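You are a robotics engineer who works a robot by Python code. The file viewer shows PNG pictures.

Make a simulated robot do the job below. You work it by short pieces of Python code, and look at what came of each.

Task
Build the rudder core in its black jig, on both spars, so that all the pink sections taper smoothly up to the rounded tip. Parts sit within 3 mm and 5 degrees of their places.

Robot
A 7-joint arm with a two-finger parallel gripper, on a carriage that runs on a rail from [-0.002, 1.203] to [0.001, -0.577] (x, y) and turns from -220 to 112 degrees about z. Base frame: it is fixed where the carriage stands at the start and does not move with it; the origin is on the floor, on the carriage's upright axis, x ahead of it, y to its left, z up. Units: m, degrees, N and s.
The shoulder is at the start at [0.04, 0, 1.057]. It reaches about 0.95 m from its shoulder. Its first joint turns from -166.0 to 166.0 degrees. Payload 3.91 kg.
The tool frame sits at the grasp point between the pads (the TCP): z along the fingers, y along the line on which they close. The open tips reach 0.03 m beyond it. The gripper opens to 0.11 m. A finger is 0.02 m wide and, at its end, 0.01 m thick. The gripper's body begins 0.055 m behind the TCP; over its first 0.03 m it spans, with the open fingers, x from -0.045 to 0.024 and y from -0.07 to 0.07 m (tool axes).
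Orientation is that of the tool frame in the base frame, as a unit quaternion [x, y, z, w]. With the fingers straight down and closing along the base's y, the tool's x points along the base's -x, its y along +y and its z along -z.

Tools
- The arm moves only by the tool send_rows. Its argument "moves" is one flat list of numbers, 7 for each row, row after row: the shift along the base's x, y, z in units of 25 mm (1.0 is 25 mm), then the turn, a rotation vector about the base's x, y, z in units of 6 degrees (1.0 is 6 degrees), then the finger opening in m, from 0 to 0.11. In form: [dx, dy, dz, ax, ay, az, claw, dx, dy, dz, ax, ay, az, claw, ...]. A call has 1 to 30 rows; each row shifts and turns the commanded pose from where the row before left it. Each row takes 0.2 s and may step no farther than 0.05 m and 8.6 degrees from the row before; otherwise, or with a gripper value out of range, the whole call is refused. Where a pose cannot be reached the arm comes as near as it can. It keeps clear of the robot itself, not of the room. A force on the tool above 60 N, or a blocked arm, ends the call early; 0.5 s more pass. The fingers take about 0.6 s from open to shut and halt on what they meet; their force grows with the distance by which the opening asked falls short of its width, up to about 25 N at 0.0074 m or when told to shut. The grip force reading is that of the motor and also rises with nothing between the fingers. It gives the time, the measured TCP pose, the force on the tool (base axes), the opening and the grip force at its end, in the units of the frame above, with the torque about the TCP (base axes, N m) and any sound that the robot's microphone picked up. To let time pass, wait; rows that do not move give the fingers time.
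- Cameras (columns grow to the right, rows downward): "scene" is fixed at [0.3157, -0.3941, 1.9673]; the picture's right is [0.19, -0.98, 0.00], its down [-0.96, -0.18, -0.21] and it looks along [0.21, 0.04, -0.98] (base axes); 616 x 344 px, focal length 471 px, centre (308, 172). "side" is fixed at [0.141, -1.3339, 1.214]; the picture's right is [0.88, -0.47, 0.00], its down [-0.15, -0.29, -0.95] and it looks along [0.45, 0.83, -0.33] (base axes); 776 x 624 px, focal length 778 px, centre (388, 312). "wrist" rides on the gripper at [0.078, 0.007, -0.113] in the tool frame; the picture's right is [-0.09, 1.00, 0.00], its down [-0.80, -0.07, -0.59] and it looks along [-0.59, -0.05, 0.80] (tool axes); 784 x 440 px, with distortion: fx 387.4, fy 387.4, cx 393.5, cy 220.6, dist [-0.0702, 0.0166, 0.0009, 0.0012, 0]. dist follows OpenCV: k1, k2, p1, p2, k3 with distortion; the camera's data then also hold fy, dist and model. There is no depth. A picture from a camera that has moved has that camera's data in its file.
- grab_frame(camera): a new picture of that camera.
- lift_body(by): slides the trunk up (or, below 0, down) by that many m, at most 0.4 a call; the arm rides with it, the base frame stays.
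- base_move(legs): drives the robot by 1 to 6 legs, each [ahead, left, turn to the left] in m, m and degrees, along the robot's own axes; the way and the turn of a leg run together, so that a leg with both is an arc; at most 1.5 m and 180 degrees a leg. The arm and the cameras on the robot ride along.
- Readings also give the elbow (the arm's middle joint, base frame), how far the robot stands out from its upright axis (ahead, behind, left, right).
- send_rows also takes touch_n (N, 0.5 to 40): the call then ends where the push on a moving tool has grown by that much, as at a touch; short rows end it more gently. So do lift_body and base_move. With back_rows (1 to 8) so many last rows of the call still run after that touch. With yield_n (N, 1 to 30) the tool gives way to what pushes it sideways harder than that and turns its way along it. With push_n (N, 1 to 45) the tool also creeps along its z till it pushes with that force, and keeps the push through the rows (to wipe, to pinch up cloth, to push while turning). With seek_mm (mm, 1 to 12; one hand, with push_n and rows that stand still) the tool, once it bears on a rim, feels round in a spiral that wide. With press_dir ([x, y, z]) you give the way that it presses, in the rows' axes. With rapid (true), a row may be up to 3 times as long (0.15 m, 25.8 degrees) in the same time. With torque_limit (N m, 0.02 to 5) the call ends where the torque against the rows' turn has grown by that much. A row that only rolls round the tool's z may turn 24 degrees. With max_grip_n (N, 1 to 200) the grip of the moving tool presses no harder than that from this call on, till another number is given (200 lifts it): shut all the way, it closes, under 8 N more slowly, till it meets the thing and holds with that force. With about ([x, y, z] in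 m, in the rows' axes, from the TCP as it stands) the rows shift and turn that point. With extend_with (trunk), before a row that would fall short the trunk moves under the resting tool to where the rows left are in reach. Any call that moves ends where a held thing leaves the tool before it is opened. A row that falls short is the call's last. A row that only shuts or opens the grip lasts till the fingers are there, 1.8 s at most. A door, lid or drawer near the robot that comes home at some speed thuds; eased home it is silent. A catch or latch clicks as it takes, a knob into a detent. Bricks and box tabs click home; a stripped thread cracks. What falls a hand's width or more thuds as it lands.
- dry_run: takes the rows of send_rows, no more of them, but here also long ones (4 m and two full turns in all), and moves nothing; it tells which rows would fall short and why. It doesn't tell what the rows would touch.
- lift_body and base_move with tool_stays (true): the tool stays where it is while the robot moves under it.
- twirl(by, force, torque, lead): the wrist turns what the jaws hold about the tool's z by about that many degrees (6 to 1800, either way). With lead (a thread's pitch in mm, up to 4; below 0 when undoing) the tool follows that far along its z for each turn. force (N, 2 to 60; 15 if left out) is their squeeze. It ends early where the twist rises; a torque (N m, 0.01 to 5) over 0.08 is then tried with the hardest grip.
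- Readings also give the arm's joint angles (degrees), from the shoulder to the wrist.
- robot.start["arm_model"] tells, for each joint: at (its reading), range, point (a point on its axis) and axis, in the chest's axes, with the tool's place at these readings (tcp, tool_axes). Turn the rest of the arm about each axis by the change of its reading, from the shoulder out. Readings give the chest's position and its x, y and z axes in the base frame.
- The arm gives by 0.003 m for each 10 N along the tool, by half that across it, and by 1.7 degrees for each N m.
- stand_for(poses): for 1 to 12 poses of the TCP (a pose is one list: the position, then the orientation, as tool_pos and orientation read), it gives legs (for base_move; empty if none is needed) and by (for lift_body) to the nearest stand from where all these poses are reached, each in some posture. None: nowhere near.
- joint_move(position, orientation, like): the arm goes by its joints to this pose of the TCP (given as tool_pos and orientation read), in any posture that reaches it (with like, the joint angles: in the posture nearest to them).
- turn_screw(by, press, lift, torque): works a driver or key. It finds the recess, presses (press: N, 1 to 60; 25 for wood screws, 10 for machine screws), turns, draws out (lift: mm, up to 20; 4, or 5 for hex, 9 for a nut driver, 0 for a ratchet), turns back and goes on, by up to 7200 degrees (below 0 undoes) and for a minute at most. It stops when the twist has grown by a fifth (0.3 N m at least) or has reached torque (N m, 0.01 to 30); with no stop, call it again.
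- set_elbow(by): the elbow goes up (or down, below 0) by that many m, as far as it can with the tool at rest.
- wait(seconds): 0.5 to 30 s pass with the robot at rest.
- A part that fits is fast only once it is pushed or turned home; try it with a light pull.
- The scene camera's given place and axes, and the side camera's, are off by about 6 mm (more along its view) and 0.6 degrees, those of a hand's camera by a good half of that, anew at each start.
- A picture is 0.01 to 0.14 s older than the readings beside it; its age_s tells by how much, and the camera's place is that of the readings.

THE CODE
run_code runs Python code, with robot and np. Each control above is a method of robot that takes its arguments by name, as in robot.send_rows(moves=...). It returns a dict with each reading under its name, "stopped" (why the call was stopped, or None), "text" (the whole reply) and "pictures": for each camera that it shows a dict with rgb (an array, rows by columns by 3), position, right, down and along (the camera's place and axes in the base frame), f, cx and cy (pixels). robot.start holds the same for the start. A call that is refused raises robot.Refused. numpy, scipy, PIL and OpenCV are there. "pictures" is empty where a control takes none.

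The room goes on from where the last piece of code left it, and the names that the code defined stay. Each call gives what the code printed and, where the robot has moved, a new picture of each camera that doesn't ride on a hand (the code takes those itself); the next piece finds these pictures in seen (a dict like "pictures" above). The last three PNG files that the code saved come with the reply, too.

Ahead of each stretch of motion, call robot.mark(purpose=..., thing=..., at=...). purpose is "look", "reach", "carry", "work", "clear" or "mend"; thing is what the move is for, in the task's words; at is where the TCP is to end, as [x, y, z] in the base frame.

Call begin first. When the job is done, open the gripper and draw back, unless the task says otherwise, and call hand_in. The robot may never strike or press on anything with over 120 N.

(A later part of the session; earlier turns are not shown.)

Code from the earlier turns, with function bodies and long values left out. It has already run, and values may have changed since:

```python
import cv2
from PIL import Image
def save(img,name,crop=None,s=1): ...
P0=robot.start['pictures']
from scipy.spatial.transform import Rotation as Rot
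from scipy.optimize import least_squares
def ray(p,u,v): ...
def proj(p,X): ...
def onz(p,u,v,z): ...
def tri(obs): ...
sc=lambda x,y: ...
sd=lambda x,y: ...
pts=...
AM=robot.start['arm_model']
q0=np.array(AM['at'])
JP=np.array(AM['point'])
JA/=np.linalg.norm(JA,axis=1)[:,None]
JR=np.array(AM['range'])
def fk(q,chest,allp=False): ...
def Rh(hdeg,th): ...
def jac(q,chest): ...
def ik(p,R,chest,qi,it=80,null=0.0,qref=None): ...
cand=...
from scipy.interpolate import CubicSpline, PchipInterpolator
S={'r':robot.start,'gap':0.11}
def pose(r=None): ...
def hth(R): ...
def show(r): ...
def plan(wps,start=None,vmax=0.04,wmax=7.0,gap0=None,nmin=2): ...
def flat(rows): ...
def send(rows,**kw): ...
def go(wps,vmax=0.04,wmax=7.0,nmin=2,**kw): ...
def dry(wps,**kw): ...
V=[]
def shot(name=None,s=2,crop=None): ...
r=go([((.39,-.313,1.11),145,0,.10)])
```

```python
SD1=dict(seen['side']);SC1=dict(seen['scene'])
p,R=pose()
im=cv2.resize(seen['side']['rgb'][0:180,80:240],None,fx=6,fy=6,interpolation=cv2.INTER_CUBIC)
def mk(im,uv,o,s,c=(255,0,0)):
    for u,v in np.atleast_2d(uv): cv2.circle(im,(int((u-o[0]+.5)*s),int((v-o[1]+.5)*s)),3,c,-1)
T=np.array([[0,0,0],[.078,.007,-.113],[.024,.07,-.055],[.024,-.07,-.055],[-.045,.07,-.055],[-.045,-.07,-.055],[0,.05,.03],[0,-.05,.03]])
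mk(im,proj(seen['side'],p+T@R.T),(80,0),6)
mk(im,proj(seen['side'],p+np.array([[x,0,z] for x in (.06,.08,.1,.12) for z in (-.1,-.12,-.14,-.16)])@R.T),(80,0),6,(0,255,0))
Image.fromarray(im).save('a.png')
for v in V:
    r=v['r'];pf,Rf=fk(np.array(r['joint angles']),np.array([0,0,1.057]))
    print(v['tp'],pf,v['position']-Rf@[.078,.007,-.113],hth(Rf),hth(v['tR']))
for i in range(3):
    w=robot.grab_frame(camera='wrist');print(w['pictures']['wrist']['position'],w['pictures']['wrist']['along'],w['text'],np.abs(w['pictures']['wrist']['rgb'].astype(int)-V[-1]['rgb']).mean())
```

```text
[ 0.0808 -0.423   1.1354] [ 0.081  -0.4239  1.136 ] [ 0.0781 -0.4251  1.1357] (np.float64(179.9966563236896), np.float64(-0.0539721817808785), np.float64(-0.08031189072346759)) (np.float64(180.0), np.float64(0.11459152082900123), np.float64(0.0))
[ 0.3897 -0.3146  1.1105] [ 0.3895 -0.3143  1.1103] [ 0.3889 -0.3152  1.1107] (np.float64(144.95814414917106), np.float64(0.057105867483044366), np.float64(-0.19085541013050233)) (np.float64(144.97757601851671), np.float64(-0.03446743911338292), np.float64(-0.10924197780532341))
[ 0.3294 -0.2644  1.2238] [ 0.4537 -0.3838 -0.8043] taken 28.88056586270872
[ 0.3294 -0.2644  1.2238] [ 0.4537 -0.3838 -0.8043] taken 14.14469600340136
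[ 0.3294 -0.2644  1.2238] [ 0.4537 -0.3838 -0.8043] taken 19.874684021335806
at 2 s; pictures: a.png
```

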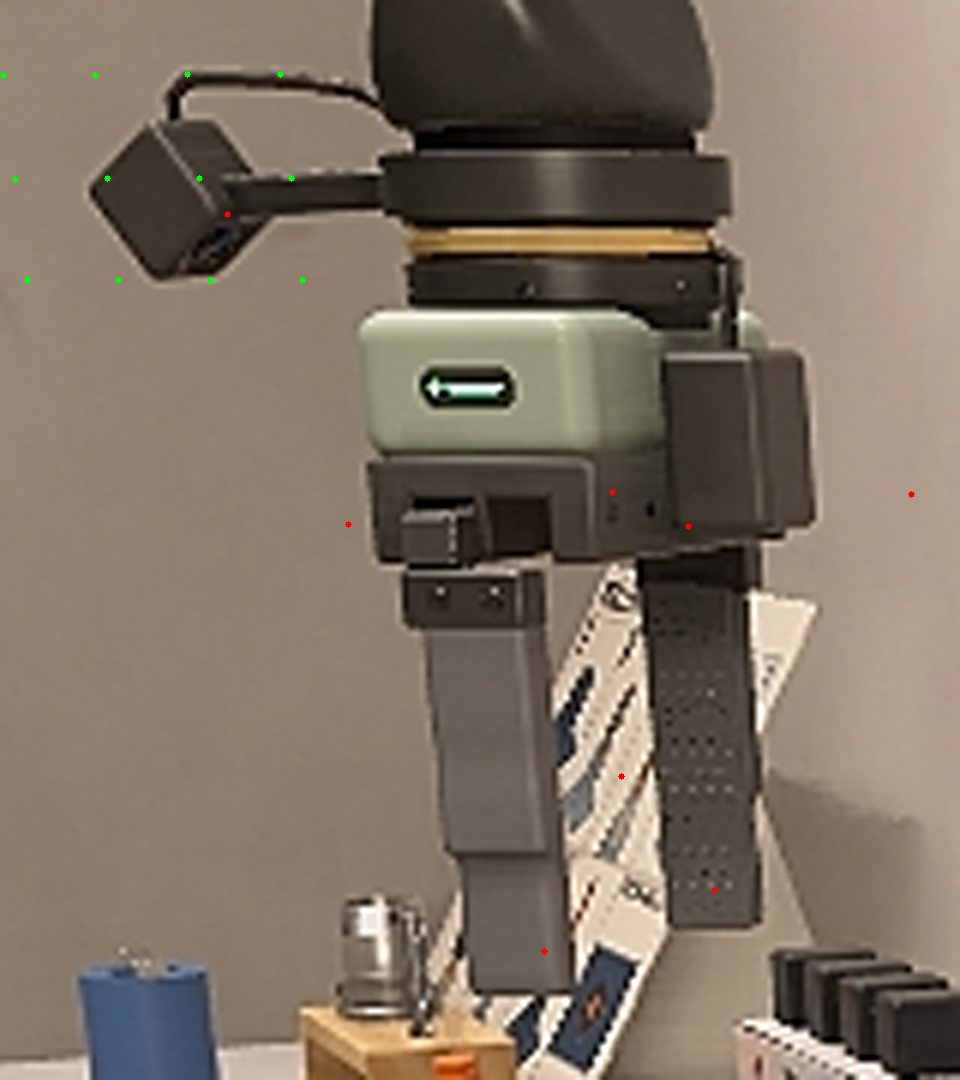

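```python
r=go([((.60,-.235,1.095),103,0,.065),((.697,-.202,1.082),90,0,.05)])
shot('a.png')
save(seen['side']['rgb'],'b.png',(270,20,430,220),5)
```

```text
t 5.4 p [ 0.6969 -0.1997  1.0822] h/th/roll [89.68 -0.24 -0.08] F [0.3, -0.3, -0.1] T [0.02, -0.03, 0.02] gap 0.0499 gf 0.0 q [13.6, 53.2, -9.9, 38.1, 7.7, 89.1, 70.6] chest [-0.0012, 0.0002, 1.0578] STOP: None {}
view 2 cam in tool [ 0.0782  0.0055 -0.1137] [-0.5904 -0.0501  0.8056] [-0.0856  0.9963 -0.0007]
at 5 s; pictures: scene, side, a.png, b.png
```

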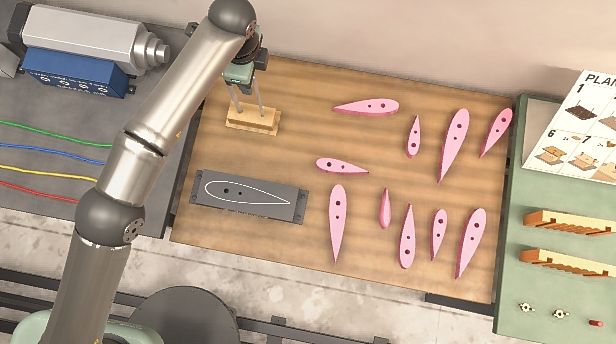

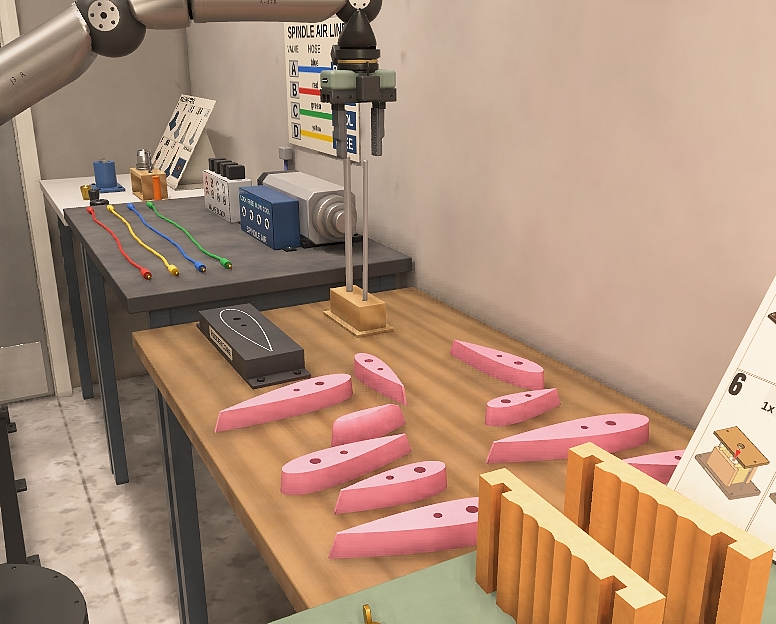

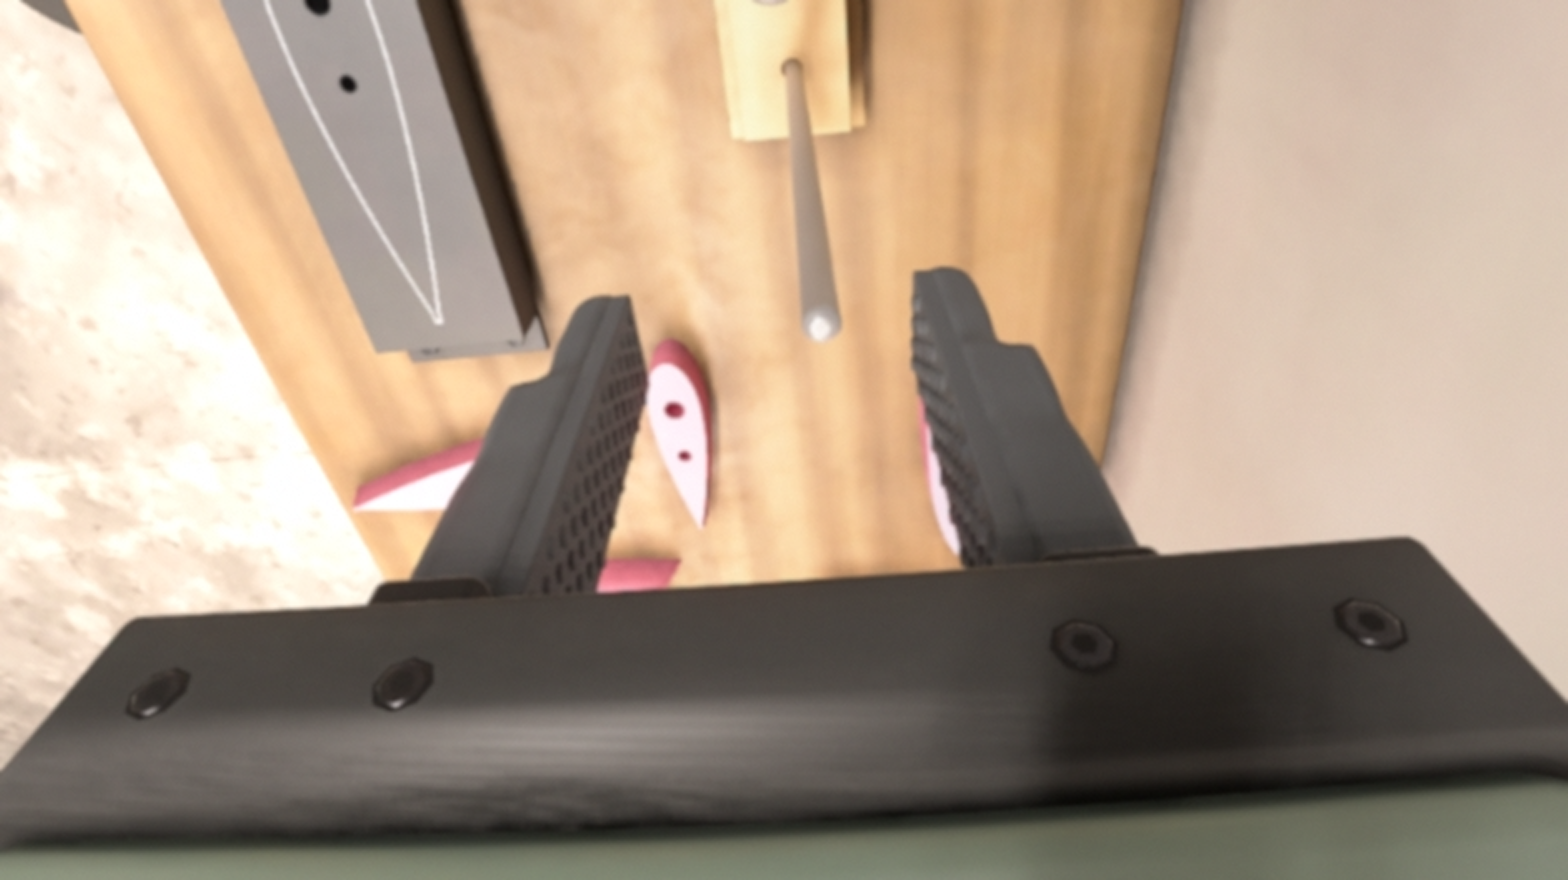

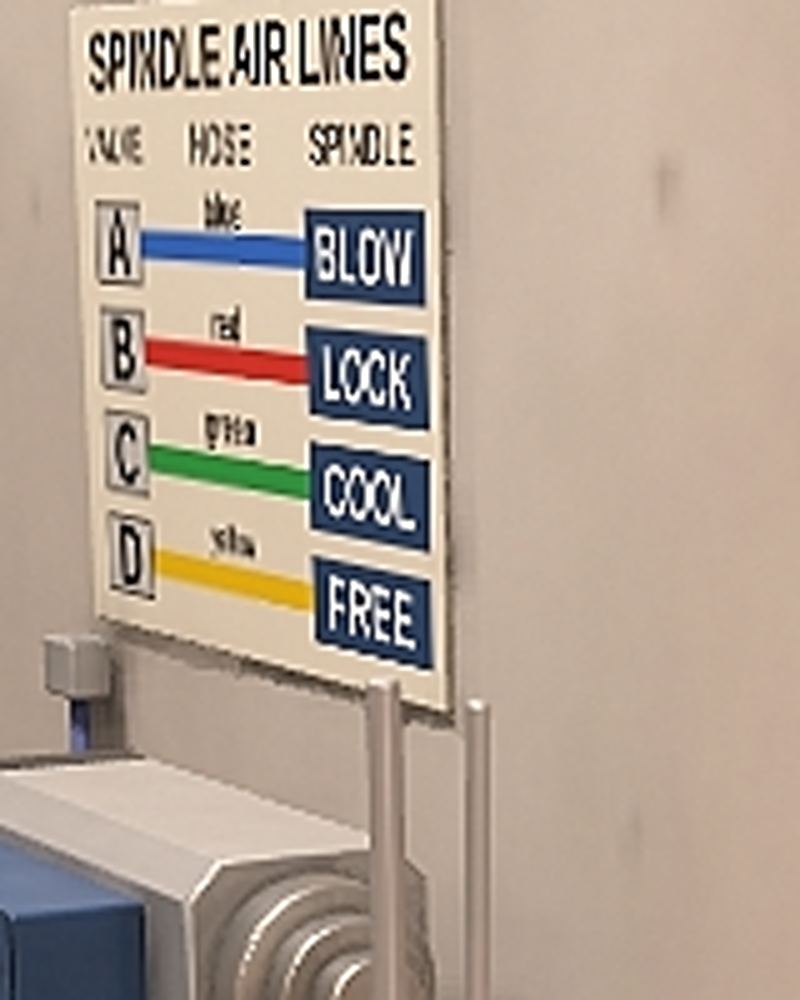

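```python
from scipy.ndimage import map_coordinates, gaussian_filter
def blob(rgb,u,v,rad,ch=1,sign=1,ret=False):
    """centre of a dark (sign=1) blob by its edge; rad = rough largest radius in px"""
    g=rgb[...,ch].astype(float)*sign
    c=np.array([u,v],float)
    for it in range(4):
        an=np.linspace(0,2*np.pi,48,endpoint=False);rr=np.arange(0,rad*1.35+2,.1)
        U=c[0]+np.outer(np.cos(an),rr);W=c[1]+np.outer(np.sin(an),rr)
        pr=map_coordinates(g,[W,U],order=3,mode='nearest')
        d=np.gradient(gaussian_filter(pr,(0,5),mode='nearest'),axis=1)
        k=d.argmax(1);E=np.stack([U[np.arange(48),k],W[np.arange(48),k]],1)
        ok=(E[:,1]>0.8)&(E[:,0]>0.8)
        el=cv2.fitEllipse(E[ok].astype(np.float32));c=np.array(el[0])
    return (c,el,E) if ret else c
def est(r):
    pf,Rf=fk(np.array(r['joint angles']),np.array(r['chest position'])-CH0+np.array([0,0,1.057]))
    p,R=pose(r)
    return (p+pf)/2,Rot.from_matrix([R,Rf]).mean().as_matrix()
CH0=np.array([-0.0013,0.0002,1.0579])
w2=lambda x,y:((x+.5)/2-.5,(y+.5)/2-.5)
OBS=[] # cam,name,u,v,sigma
for k,(a,b) in pts.items():
    if k[-2:] in('_B','_S') or k in('jigB','jigS'):
        big=k[-1]=='B'
        ca=blob(P0['scene']['rgb'],*sc(*a),2.4 if big else 1.6);cb=blob(P0['side']['rgb'],*sd(*b),5.5 if big else 4)
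        if np.hypot(*(ca-sc(*a)))>.7: ca=sc(*a)
        if np.hypot(*(cb-sd(*b)))>.7: cb=sd(*b)
        OBS+= [('scene',k,*ca,.2),('side',k,*cb,.25)]
OBS+=[('scene','F_B',*sc(1335,319),.25),('scene','topB',*sc(216,133),.3),('side','topB',346.3,156.3,.5),('scene','topS',*sc(334,148),.3),('side','topS',365,160.5,.5)]
OBS+=[('scene','jigc1',*sc(517,594),.6),('side','jigc1',185+1068/9-.5,290+537/9-.5,.5),('side','jigc2',185+552/9-.5,290+632/9-.5,.5),('scene','jigc2',*sc(490,722),.6)]
def addw(i,name,x,y,rad,sig=.25):
    c,el,E=blob(V[i]['rgb'],*w2(x,y),rad,ret=True) if rad else (np.array(w2(x,y)),None,None)
    print(i,name,c,c-w2(x,y),None if el is None else np.round(el[1],2));OBS.append((i,name,*c,sig))
addw(0,'G_B',571,543,3.5);addw(0,'G_S',585,574,2.5)
for a in [('jigS',1112,49,4.5),('A_B',766,352,5),('A_S',722,318,3.5),('B_B',906,413,4.5),('B_S',863,441,3),('G_S',514,456,3),('H_B',513,549,3.7),('H_S',476,521,2.7)]: addw(1,*a)
addw(1,'jigc1',924,281,0,.7);addw(1,'jigc2',829,165,0,.7)
for a in [('jigS',348,84,5),('B_B',674,410,5),('B_S',684,456,3.3)]: addw(2,*a)
addw(2,'jigB',318,2,0,.7);addw(2,'topS',821,325,0,.7);addw(2,'jigc2',377,352,0,.7)
save(V[2]['rgb'],'a.png',(270,120,500,220),7)
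save(V[1]['rgb'],'b.png',(200,110,580,220),4)
```

```text
0 G_B [284.9126 271.4865] [-0.3374  0.2365] [4.58 6.42]
0 G_S [291.7749 286.8631] [-0.4751  0.1131] [2.81 3.99]
1 jigS [555.6525  24.8025] [-0.0975  0.5525] [6.87 8.42]
1 A_B [382.7477 175.8781] [-0.0023  0.1281] [7.85 9.02]
1 A_S [360.5952 158.9169] [-0.1548  0.1669] [5.25 6.07]
1 B_B [452.6841 206.2986] [-0.0659  0.0486] [6.76 8.69]
1 B_S [431.1228 220.4006] [-0.1272  0.1506] [3.97 5.08]
1 G_S [256.7664 227.5288] [ 0.0164 -0.2212] [3.43 4.94]
1 H_B [256.0443 273.9845] [-0.2057 -0.2655] [4.67 7.02]
1 H_S [237.6663 260.3159] [-0.0837  0.0659] [2.97 4.53]
1 jigc1 [461.75 140.25] [0. 0.] None
1 jigc2 [414.25  82.25] [0. 0.] None
2 jigS [173.5285  41.55  ] [-0.2215 -0.2   ] [6.55 8.99]
2 B_B [336.7638 204.693 ] [ 0.0138 -0.057 ] [7.28 9.23]
2 B_S [341.8666 227.517 ] [ 0.1166 -0.233 ] [3.98 5.33]
2 jigB [158.75   0.75] [0. 0.] None
2 topS [410.25 162.25] [0. 0.] None
2 jigc2 [188.25 175.75] [0. 0.] None
at 5 s; pictures: a.png, b.png
```

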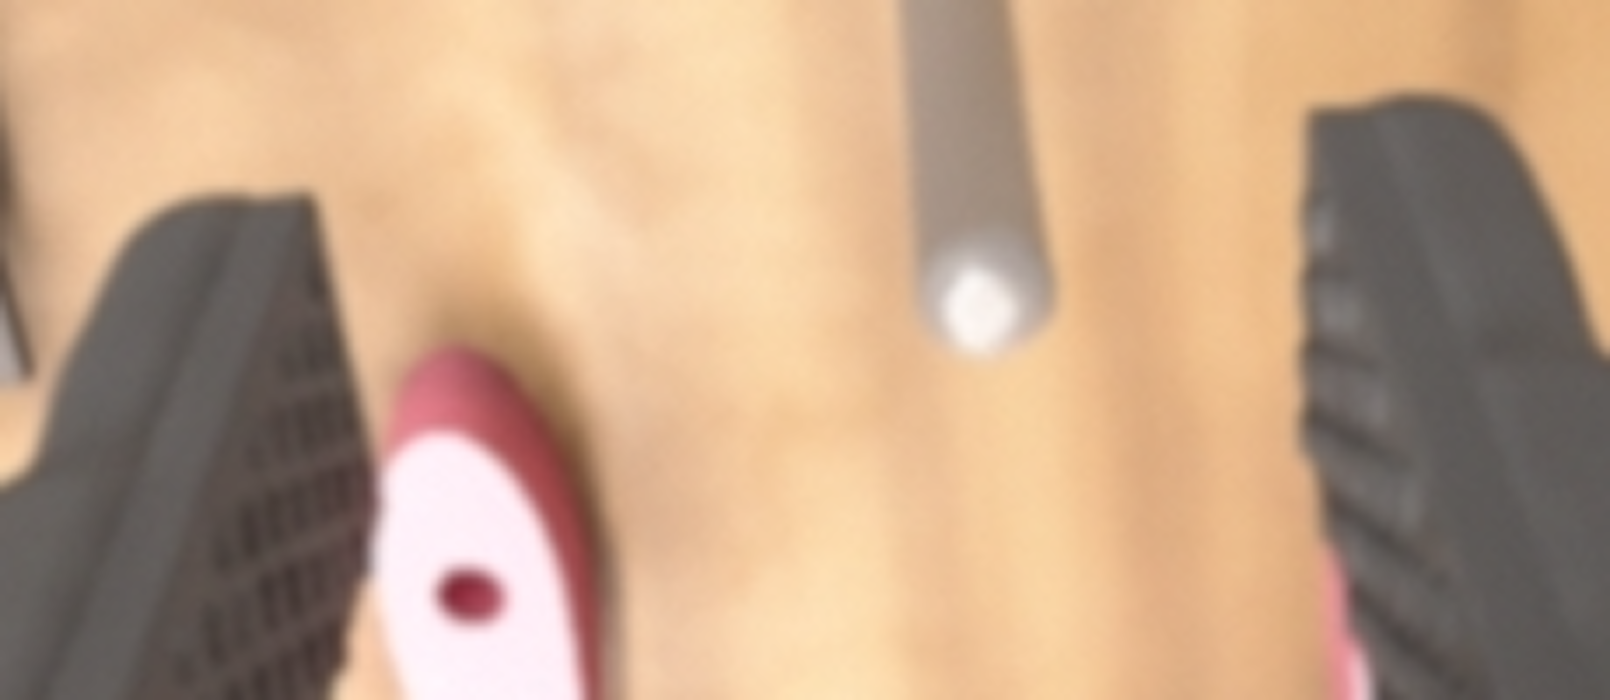

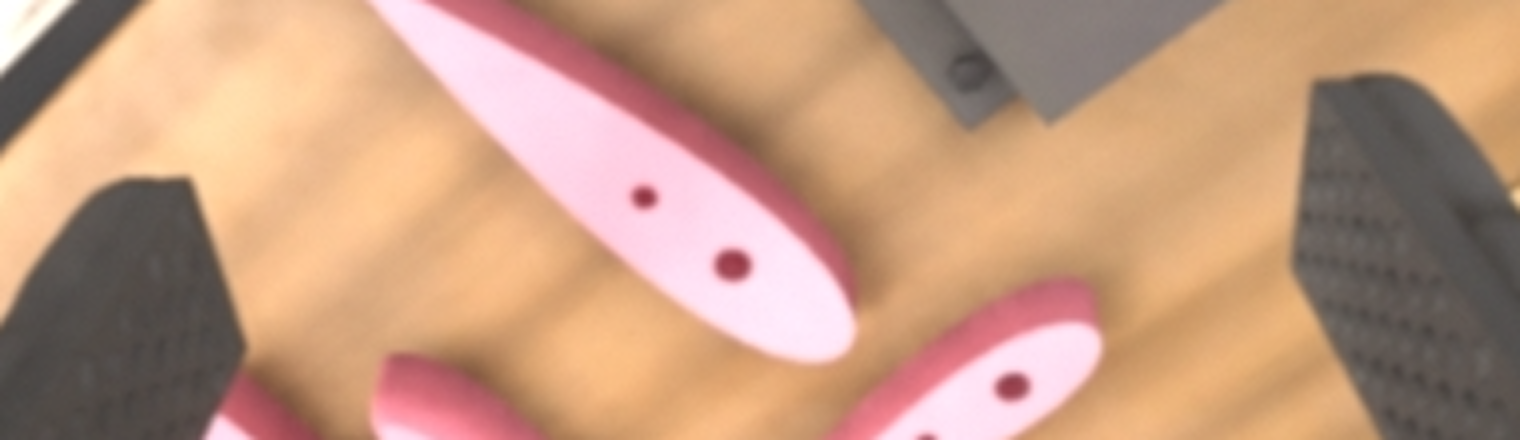

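```python
OBS=[o for o in OBS if not(o[0]==2 and o[1]=='topS')]+[(2,'topS',270+979/7-.5,120+311/7-.5,.3)]
FING=[(.05,1,-1,314.1,147.3),(.05,-1,-1,323.7,191),(.05,1,1,456.6,135.1),(.05,-1,1,455.7,181),
(.1,1,-1,247.4,154.1),(.1,-1,-1,261.1,196.6),(.1,1,1,527.6,129.6),(.1,-1,1,522.6,175.6)]
def Rc(p): return np.stack([p['right'],p['down'],p['along']],1)
def cam(base,pos,R):
    d={k:v for k,v in base.items()};d['position']=pos;d['right'],d['down'],d['along']=R.T;return d
HR0=Rot.from_matrix([v['tR'].T@Rc(v) for v in V]).mean().as_matrix();Ht0=np.array([.078,.007,-.113])
rv=lambda x:Rot.from_rotvec(x).as_matrix()
CAL={}
def wcam(v,d=np.zeros(6),he=None):
    he=CAL['he'] if he is None else he
    if 'ep' not in v: v['ep'],v['eR']=est(v['r'])
    p=v['ep']+d[:3];R=rv(d[3:])@v['eR']
    return cam(v,p+R@(Ht0+he[:3]),R@rv(he[3:])@HR0)
def tcam(he=None):
    he=CAL['he'] if he is None else he
    return cam(V[0],Ht0+he[:3],rv(he[3:])@HR0)
def fcam(n,d=None):
    d=CAL[n] if d is None else d
    return cam(P0[n],P0[n]['position']+d[:3],rv(d[3:])@Rot.from_matrix(Rc(P0[n])).as_matrix())
PT={}
def BA(verbose=True):
    names=sorted({o[1] for o in OBS});vs=sorted({o[0] for o in OBS if not isinstance(o[0],str)})
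    X0=[]
    for n in names:
        if n in PT: X0.append(PT[n]);continue
        ob=[((P0[o[0]] if isinstance(o[0],str) else V[o[0]]),o[2],o[3]) for o in OBS if o[1]==n]
        X0.append(tri(ob)[0] if len(ob)>1 else onz(*ob[0],.778))
    x0=np.r_[np.zeros(18),.01,.03,.778,.786,np.zeros(6*len(vs)),np.ravel(X0)]
    by={}
    for o in OBS: by.setdefault(o[0],[]).append(o)
    by={k:(np.array([names.index(o[1]) for o in v]),np.array([o[2:4] for o in v]),np.array([o[4] for o in v])) for k,v in by.items()}
    isec=[i for i,n in enumerate(names) if n[1:] in('_B','_S')];ijig=[i for i,n in enumerate(names) if n.startswith('jig')]
    F=np.array(FING)
    def res(x,det=False):
        he,ds,dd=x[:6],x[6:12],x[12:18];w,zt,zs,zj=x[18:22];dv=x[22:22+6*len(vs)].reshape(-1,6);X=x[22+6*len(vs):].reshape(-1,3)
        out=[];D={}
        for k,(ix,uv,sg) in by.items():
            c=fcam(k,ds if k=='scene' else dd) if isinstance(k,str) else wcam(V[k],dv[vs.index(k)],he)
            e=proj(c,X[ix])-uv;D[k]=(ix,e);out.append((e/sg[:,None]).ravel())
        e=proj(tcam(he),np.stack([F[:,1]*w,F[:,2]*F[:,0]/2,0*F[:,0]+zt],1))-F[:,3:];D['f']=e;out.append(e.ravel()/.7)
        out+=[he[:3]/.0025,he[3:]/.005,ds[:3]/.005,ds[3:]/.008,dd[:3]/.005,dd[3:]/.008,[(w-.01)/.001,(zt-.03)/.0007],(dv[:,:3]/.0004).ravel(),(dv[:,3:]/.0012).ravel(),(X[isec,2]-zs)/.0001,(X[ijig,2]-zj)/.0001]
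        return D if det else np.concatenate(out)
    s=least_squares(res,x0,x_scale=.001,loss='soft_l1',f_scale=2)
    x=s.x;CAL.update(he=x[:6],scene=x[6:12],side=x[12:18],zs=x[20],zj=x[21],dv=dict(zip(vs,x[22:22+6*len(vs)].reshape(-1,6))))
    PT.update(zip(names,x[22+6*len(vs):].reshape(-1,3)))
    sig=np.sqrt(np.diag(np.linalg.inv(s.jac.T@s.jac)))
    print('he',x[:6],'+-',sig[:6],'\nw,zt,zs,zj',x[18:22],sig[18:22],'cost',s.cost,len(s.fun))
    D=res(x,True)
    for k in by:
        ix,e=D[k]
        bad=[(names[i],np.round(ee,1)) for i,ee in zip(ix,e) if np.hypot(*ee)>.8]
        if verbose or bad: print(k,'rms %.2f'%np.sqrt((e**2).mean()),bad,'' if isinstance(k,str) else CAL['dv'][k]*1e3)
    if verbose: print('f',D['f'].T,'\nscene',x[6:12],'side',x[12:18])
BA()
for k,v in PT.items(): print(k,v)
```

```text
he [-0.0108  0.0006  0.017  -0.005  -0.0024  0.0013] +- [0.0003 0.0003 0.0008 0.0016 0.0019 0.0014] 
w,zt,zs,zj [0.0092 0.0295 0.7833 0.793 ] [0.0001 0.0007 0.0013 0.0013] cost 29.23824301730535 206
scene rms 0.21 [('jigc1', array([-0.2, -1.1]))] 
side rms 0.09 [] 
0 rms 0.03 [] [ 0.0087 -0.0033  0.013  -0.0337 -0.0744  0.0188]
1 rms 0.19 [] [-0.2051  0.0732  0.0166 -0.0109  0.5011 -0.4329]
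2 rms 0.15 [] [ 0.1297 -0.0543 -0.004  -0.3892 -0.5173  0.4807]
f [[ 0.4785  0.7677 -0.692  -0.006  -0.5327  0.2173  0.0972 -0.3177]
 [ 0.0952  0.213   0.2114 -0.2191 -0.3559 -0.1348  0.1734  0.1345]] 
scene [ 0.0084 -0.0063 -0.0039  0.0036 -0.0038  0.0009] side [ 0.0035  0.0031 -0.0004  0.005   0.0013 -0.001 ]
A_B [ 0.5175 -0.4358  0.7833]
A_S [ 0.4821 -0.4408  0.7833]
B_B [ 0.6123 -0.3954  0.7833]
B_S [ 0.6125 -0.4313  0.7833]
C_B [ 0.797  -0.5067  0.7833]
C_S [ 0.7889 -0.4719  0.7833]
D_B [ 0.7048 -0.6017  0.7833]
D_S [ 0.7406 -0.6016  0.7833]
E_B [ 0.7792 -0.7122  0.7833]
E_S [ 0.7435 -0.7056  0.7833]
F_B [ 0.8179 -0.8248  0.7833]
F_S [ 0.7846 -0.8109  0.7833]
G_B [ 0.4301 -0.6256  0.7833]
G_S [ 0.4658 -0.6232  0.7833]
H_B [ 0.5213 -0.6967  0.7833]
H_S [ 0.4855 -0.6953  0.7833]
I_B [ 0.5282 -0.7864  0.7833]
I_S [ 0.4931 -0.7792  0.7833]
jigB [ 0.4934 -0.1532  0.7931]
jigS [ 0.4932 -0.1886  0.7931]
jigc1 [ 0.5366 -0.3318  0.793 ]
jigc2 [ 0.4494 -0.3316  0.793 ]
topB [ 0.7018 -0.1437  1.0409]
topS [ 0.7052 -0.2068  1.0414]
at 5 s; pictures: none, as the robot has not moved
```

```python
SD2=dict(seen['side'])
# side-camera sightings of tool points: (view, xsign, ysign, gap, u, v)
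SF=[(1,1,1,.1,80+668/6-.5,926/6-.5),(1,-1,1,.1,80+761/6-.5,924/6-.5)]
def wcam(v,d=np.zeros(6),he=None):
    he=CAL['he'] if he is None else he
    if 'ep' not in v: v['ep'],v['eR']=est(v['r'])
    p=v['ep']+d[:3];R=rv(d[3:])@v['eR']
    c=cam(v,p+R@(Ht0+he[:3]),R@rv(he[3:6])@HR0);c['f']=c['fy']=387.4*(1+he[6]);return c
def tcam(he=None):
    he=CAL['he'] if he is None else he
    c=cam(V[0],Ht0+he[:3],rv(he[3:6])@HR0);c['f']=c['fy']=387.4*(1+he[6]);return c
def BA(verbose=True):
    names=sorted({o[1] for o in OBS});vs=sorted({o[0] for o in OBS if not isinstance(o[0],str)})
    X0=[]
    for n in names:
        if n in PT: X0.append(PT[n]);continue
        ob=[((fcam(o[0]) if isinstance(o[0],str) else wcam(V[o[0]])),o[2],o[3]) for o in OBS if o[1]==n]
        X0.append(tri(ob)[0] if len(ob)>1 else onz(*ob[0],.778))
    N0=23
    x0=np.r_[np.r_[CAL['he'],0][:7],CAL['scene'],CAL['side'],.0092,.03,CAL['zs'],CAL['zj'],np.zeros(6*len(vs)),np.ravel(X0)]
    by={}
    for o in OBS: by.setdefault(o[0],[]).append(o)
    by={k:(np.array([names.index(o[1]) for o in v]),np.array([o[2:4] for o in v]),np.array([o[4] for o in v])) for k,v in by.items()}
    isec=[i for i,n in enumerate(names) if n[1:] in('_B','_S')];ijig=[i for i,n in enumerate(names) if n.startswith('jig')]
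    F=np.array(FING)
    def cp(d,R,s1,s2): 
        e=R.T@d;return e/np.array([s1,s1,s2])
    def res(x,det=False):
        he,ds,dd=x[:7],x[7:13],x[13:19];w,zt,zs,zj=x[19:23];dv=x[N0:N0+6*len(vs)].reshape(-1,6);X=x[N0+6*len(vs):].reshape(-1,3)
        out=[];D={}
        for k,(ix,uv,sg) in by.items():
            c=fcam(k,ds if k=='scene' else dd) if isinstance(k,str) else wcam(V[k],dv[vs.index(k)],he)
            e=proj(c,X[ix])-uv;D[k]=(ix,e);out.append((e/sg[:,None]).ravel())
        e=proj(tcam(he),np.stack([F[:,1]*w,F[:,2]*F[:,0]/2,0*F[:,0]+zt],1))-F[:,3:];D['f']=e;out.append(e.ravel()/.7)
        e=np.array([proj(fcam('side',dd),V[i]['ep']+V[i]['eR']@[sx*w,sy*g/2,zt])[0]-[u,v] for i,sx,sy,g,u,v in SF]);D['sf']=e;out.append(e.ravel()/.6)
        out+=[cp(he[:3],HR0,.003,.015),he[3:6]/.005,[he[6]/.005],cp(ds[:3],Rc(P0['scene']),.005,.015),ds[3:]/.008,cp(dd[:3],Rc(P0['side']),.005,.015),dd[3:]/.008,[(w-.01)/.001,(zt-.03)/.0005],(dv[:,:3]/.0004).ravel(),(dv[:,3:]/.0012).ravel(),(X[isec,2]-zs)/.0001,(X[ijig,2]-zj)/.0001]
        return D if det else np.concatenate(out)
    s=least_squares(res,x0,x_scale=.001,loss='soft_l1',f_scale=2)
    x=s.x;CAL.update(he=x[:7],scene=x[7:13],side=x[13:19],w=x[19],zt=x[20],zs=x[21],zj=x[22],dv=dict(zip(vs,x[N0:N0+6*len(vs)].reshape(-1,6))))
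    PT.update(zip(names,x[N0+6*len(vs):].reshape(-1,3)))
    sig=np.sqrt(np.diag(np.linalg.inv(s.jac.T@s.jac)))
    print('he',x[:7],'+-',sig[:7],'\nw,zt,zs,zj',x[19:23],sig[19:23],'cost',s.cost,len(s.fun))
    D=res(x,True)
    for k in by:
        ix,e=D[k]
        bad=[(names[i],np.round(ee,1)) for i,ee in zip(ix,e) if np.hypot(*ee)>.8]
        if verbose or bad: print(k,'rms %.2f'%np.sqrt((e**2).mean()),bad,'' if isinstance(k,str) else CAL['dv'][k]*1e3)
    if verbose: print('f',D['f'].T,'sf',D['sf'].ravel(),'\nscene',x[7:13],'side',x[13:19])
BA()
for k in('jigB','jigS','topB','topS','E_B','E_S'): print(k,PT[k])
c=wcam(V[2]);print('thin base',onz(c,*w2(791,67),CAL['zj']+.0145))
im=cv2.resize(SD2['rgb'][40:180,300:420],None,fx=7,fy=7,interpolation=cv2.INTER_CUBIC)
mk(im,proj(fcam('side'),V[2]['ep']+np.array([[sx*.0092,sy*.025,.03] for sx in(-1,1) for sy in(-1,1)])@V[2]['eR'].T),(300,40),7)
Image.fromarray(im).save('a.png')
```

```text
he [-0.0118  0.0004  0.0185 -0.0052 -0.0013  0.0006 -0.0099] +- [0.0005 0.0003 0.0007 0.0017 0.0018 0.0014 0.0033] 
w,zt,zs,zj [0.0092 0.03   0.7839 0.7938] [0.0001 0.0005 0.001  0.0009] cost 20.87408706662122 211
scene rms 0.21 [('jigc1', array([-0.3, -1.1]))] 
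side rms 0.10 [] 
0 rms 0.04 [] [-0.0254  0.1082 -0.0719  0.4783  0.3162  0.3261]
1 rms 0.18 [] [-0.1612  0.0132  0.1055 -0.0159  0.2039 -0.5844]
2 rms 0.24 [] [-0.1175  0.0038  0.164  -0.5551  0.2795  0.4732]
f [[ 0.4984  0.8058 -0.6274 -0.0193 -0.5162  0.2924  0.165  -0.3737]
 [-0.0244  0.2145  0.1587 -0.1466 -0.4979 -0.1648  0.1682  0.2483]] sf [ 0.2085 -0.5624 -2.0881 -0.0634] 
scene [ 0.0064 -0.0052  0.0009  0.0034 -0.0041  0.0008] side [ 0.0008  0.0003  0.0019  0.005   0.0012 -0.0012]
jigB [ 0.4924 -0.1516  0.7938]
jigS [ 0.4922 -0.1872  0.7938]
topB [ 0.7015 -0.142   1.0427]
topS [ 0.7049 -0.2055  1.0433]
E_B [ 0.7792 -0.7125  0.7839]
E_S [ 0.7434 -0.706   0.7839]
thin base [ 0.702  -0.2004  0.8083]
at 5 s; pictures: a.png
```

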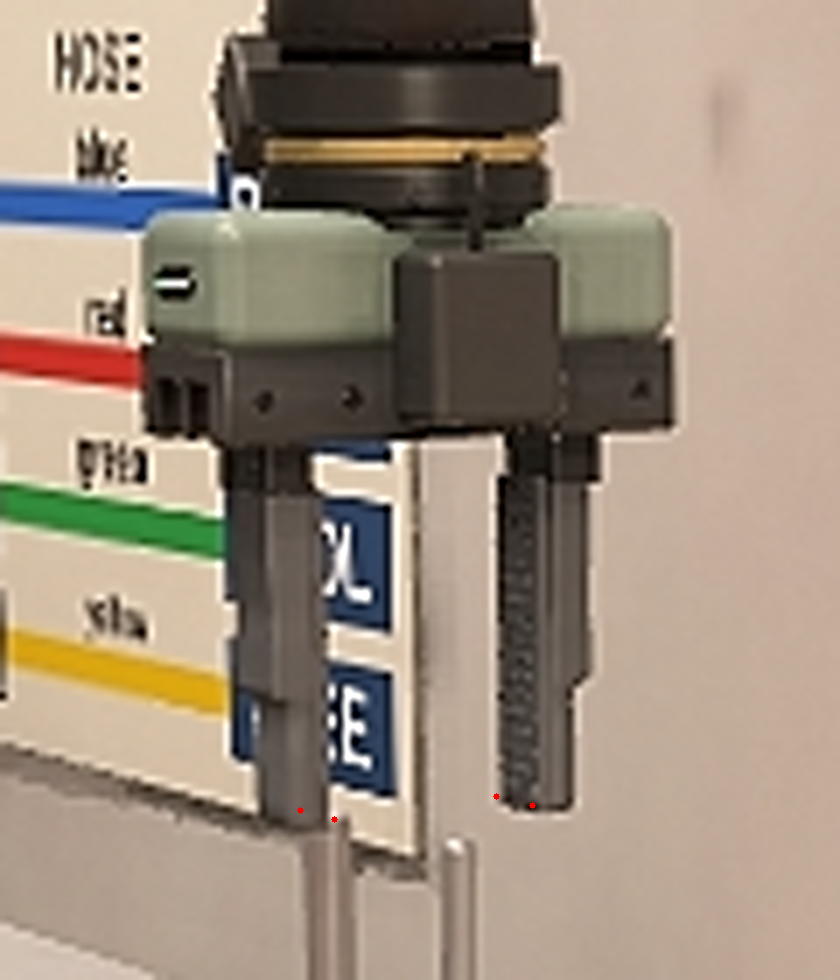

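```python
def pose(r=None): return est(r or S['r'])
robot.mark(purpose='reach',thing='thin spar',at=[.702,-.205,1.025])
r=go([((.7025,-.2053,1.055),90,.8,.04),((.7022,-.2051,1.025),90,1.2,.026)],vmax=.025)
print(pose()[0])
r=send([[0,0,0,0,0,0,0.0]])
shot('a.png')
```

```text
Traceback (most recent call last):
  File "code9", line 18, in est
    p,R=pose(r)
        ~~~~^^^
  File "code12", line 2, in pose
    def pose(r=None): return est(r or S['r'])
                             ~~~^^^^^^^^^^^^^
  File "code9", line 17, in est
    pf,Rf=fk(np.array(r['joint angles']),np.array(r['chest position'])-CH0+np.array([0,0,1.057]))
          ~~^^^^^^^^^^^^^^^^^^^^^^^^^^^^^^^^^^^^^^^^^^^^^^^^^^^^^^^^^^^^^^^^^^^^^^^^^^^^^^^^^^^^^
  File "code3", line 23, in fk
    R=np.eye(3);t=np.zeros(3);pts=[]
RecursionError: maximum recursion depth exceeded
at 5 s; pictures: none, as the robot has not moved
```

```python
def est(r):
    pf,Rf=fk(np.array(r['joint angles']),np.array(r['chest position'])-CH0+np.array([0,0,1.057]))
    p,R=np.array(r['tool_pos']),Rot.from_quat(r['orientation']).as_matrix()
    return (p+pf)/2,Rot.from_matrix([R,Rf]).mean().as_matrix()
print(pose()[0])
r=go([((.7025,-.2053,1.055),90,.8,.04),((.7022,-.2051,1.025),90,1.2,.026)],vmax=.025)
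print(pose()[0])
p=shot()
c=wcam(p);print(proj(c,PT['topS']))
save(p['rgb'],'a.png',(240,0,540,300),4)
```

```text
[ 0.697  -0.2001  1.0819]
t 6.6 p [ 0.7022 -0.2065  1.026 ] h/th/roll [90.29  1.3   0.04] F [-0.1, -0.2, -0.8] T [-0.01, -0.04, -0.02] gap 0.0255 gf 0.0 q [14.3, 55.2, -9.1, 43.1, 8.8, 82.5, 69.0] chest [-0.0013, 0.0002, 1.0579] STOP: None {}
[ 0.7022 -0.2065  1.026 ]
view 3 cam in tool [ 0.0791  0.005  -0.1128] [-0.5922 -0.052   0.804 ] [-0.0879  0.9962 -0.0003]
[[395.6637 244.7725]]
at 7 s; pictures: scene, side, a.png
```

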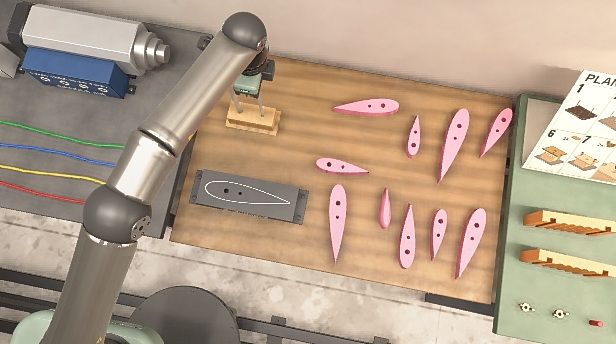

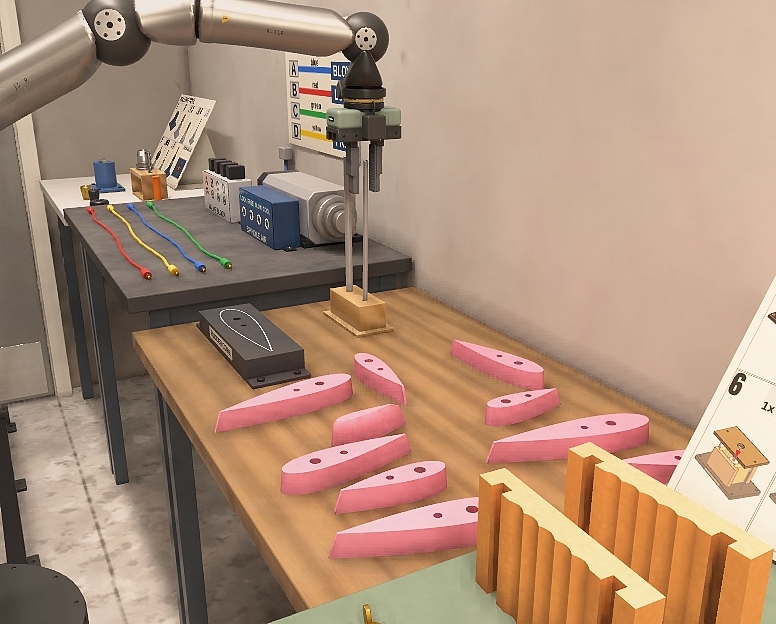

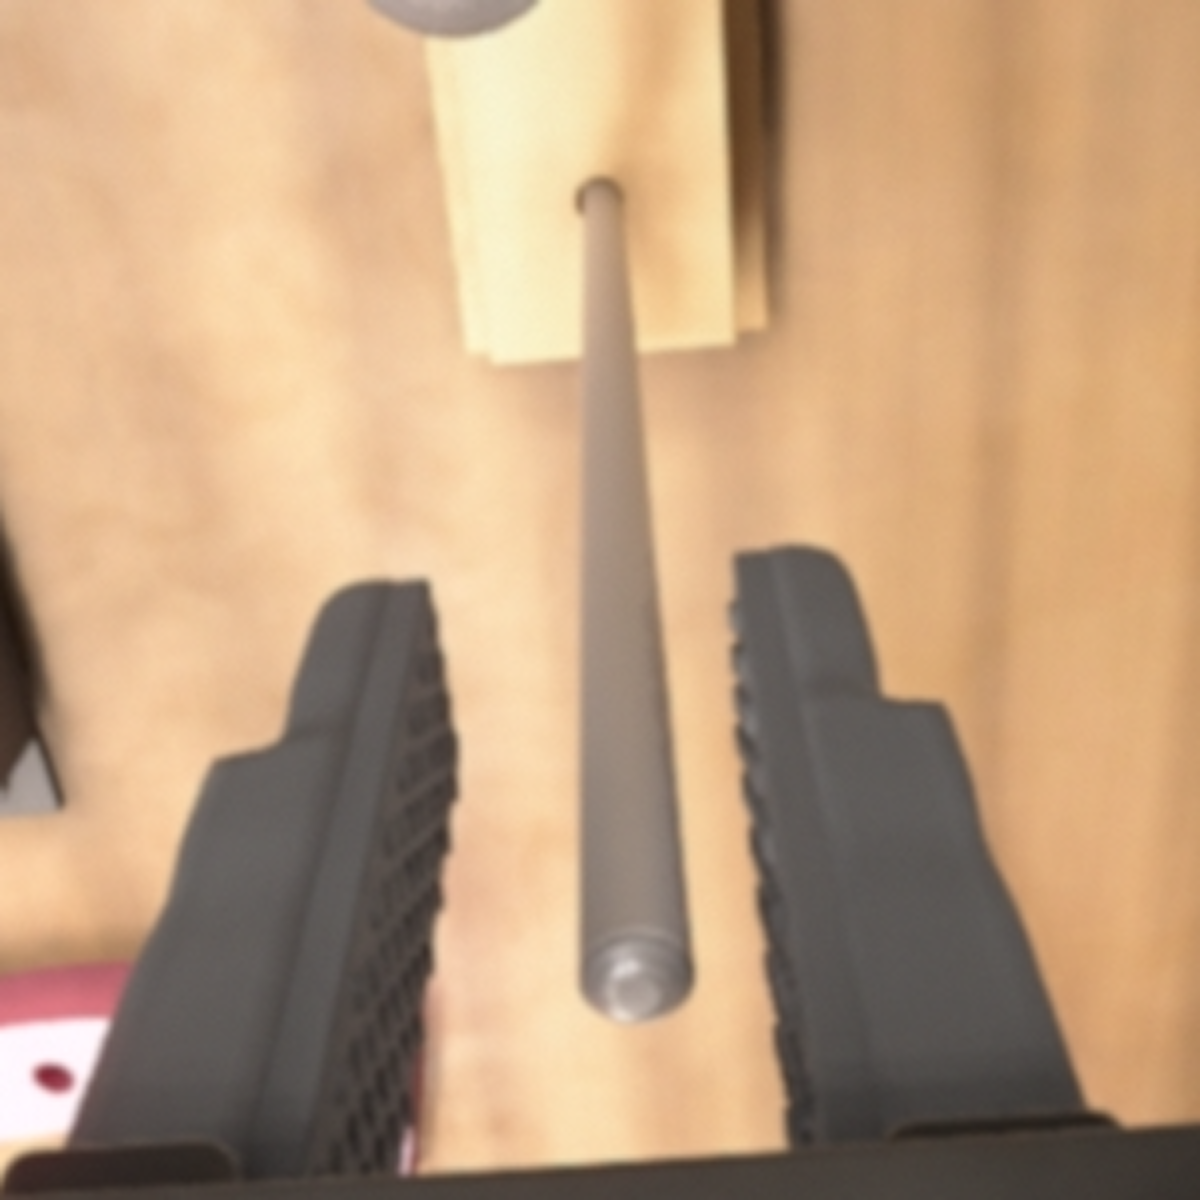

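```python
OBS.append((3,'topS',240+632/4-.5,995/4-.5,.7))
S['cp']=np.array([.7026,-.2059,1.0249]);S['cR']=Rh(90.33,1.3)
_send=send
def send(rows,**kw):
    rows=np.array(rows,float)
    r=robot.send_rows(moves=flat(rows),**kw);S['r']=r;S['gap']=float(rows[-1][6])
    if r['stopped']:
        S['cp'],S['cR']=est(r);print('STOPPED',r['text'])
    else:
        for w in rows: S['cp']=S['cp']+w[:3]*.025;S['cR']=rv(np.radians(w[3:6]*6))@S['cR']
    p,R=est(r)
    print('t %.1f'%r['time_s'],'p',p,'err mm',np.round(1e3*(p-S['cp']),1),'h/th/roll',np.round(hth(R),2),'F',r['contact_force'],'T',r['torque'],'gap',r['finger_gap'],'gf',r['grip_force'],'q',r['joint angles'],'chestz',r['chest position'][2])
    ex=[l for l in r['text'].split('\n') if not l.split(':')[0] in('time_s','tool_pos','orientation','contact_force','torque','finger_gap','grip_force','joint angles','elbow',"joints allow a turn about the tool's z of",'trunk travel left (down, up)','robot x, y, heading','stands out','chest position','chest axes')]
    if ex and not r['stopped']: print('  >>',ex)
    return r
def go(wps,vmax=0.04,wmax=7.0,nmin=2,**kw):
    rows,Q=plan(wps,start=(S['cp'],S['cR']),vmax=vmax,wmax=wmax,nmin=nmin)
    for i in range(0,len(rows),30):
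        r=send(rows[i:i+30],**kw)
        if r['stopped']:break
    S['h']=wps[-1][1]
    return r
def dry(wps,**kw):
    rows,Q=plan(wps,start=(S['cp'],S['cR']),**kw);print(len(rows),'rows');r=robot.dry_run(moves=flat(rows[:30]));print(r['text']);return r
r=send([[0,0,0,0,0,0,0.0]])
robot.mark(purpose='carry',thing='thin spar',at=[.492,-.187,1.025])
r=go([((.7026,-.2072,1.088),90.3,1.3,0)],vmax=.015,touch_n=12)
p=shot('a.png',4,(240,0,540,300))
s=robot.grab_frame(camera='side')['pictures']['side'];save(s['rgb'],'b.png',(320,240,410,345),9)
```

```text
t 7.2 p [ 0.7022 -0.2065  1.0261] err mm [-0.4 -0.6  1.2] h/th/roll [90.29  1.3   0.04] F [-0.1, 0.6, -0.3] T [0.01, -0.01, -0.01] gap 0.0068 gf 24.9 q [14.3, 55.2, -9.1, 43.1, 8.8, 82.5, 69.0] chestz 1.0579
  >> ['mean force: [0.21, -0.12, 0.42]']
t 10.2 p [ 0.7029 -0.2078  1.0885] err mm [ 0.3 -0.6  0.5] h/th/roll [90.23  1.13  0.13] F [0.1, 1.3, -0.5] T [-0.01, 0.03, 0.01] gap 0.0068 gf 25.3 q [15.3, 56.8, -9.2, 29.8, 8.8, 94.0, 69.9] chestz 1.0579
view 4 cam in tool [ 0.0783  0.0053 -0.114 ] [-0.5918 -0.052   0.8043] [-0.0864  0.9963  0.0009]
at 10 s; pictures: scene, side, a.png, b.png
```

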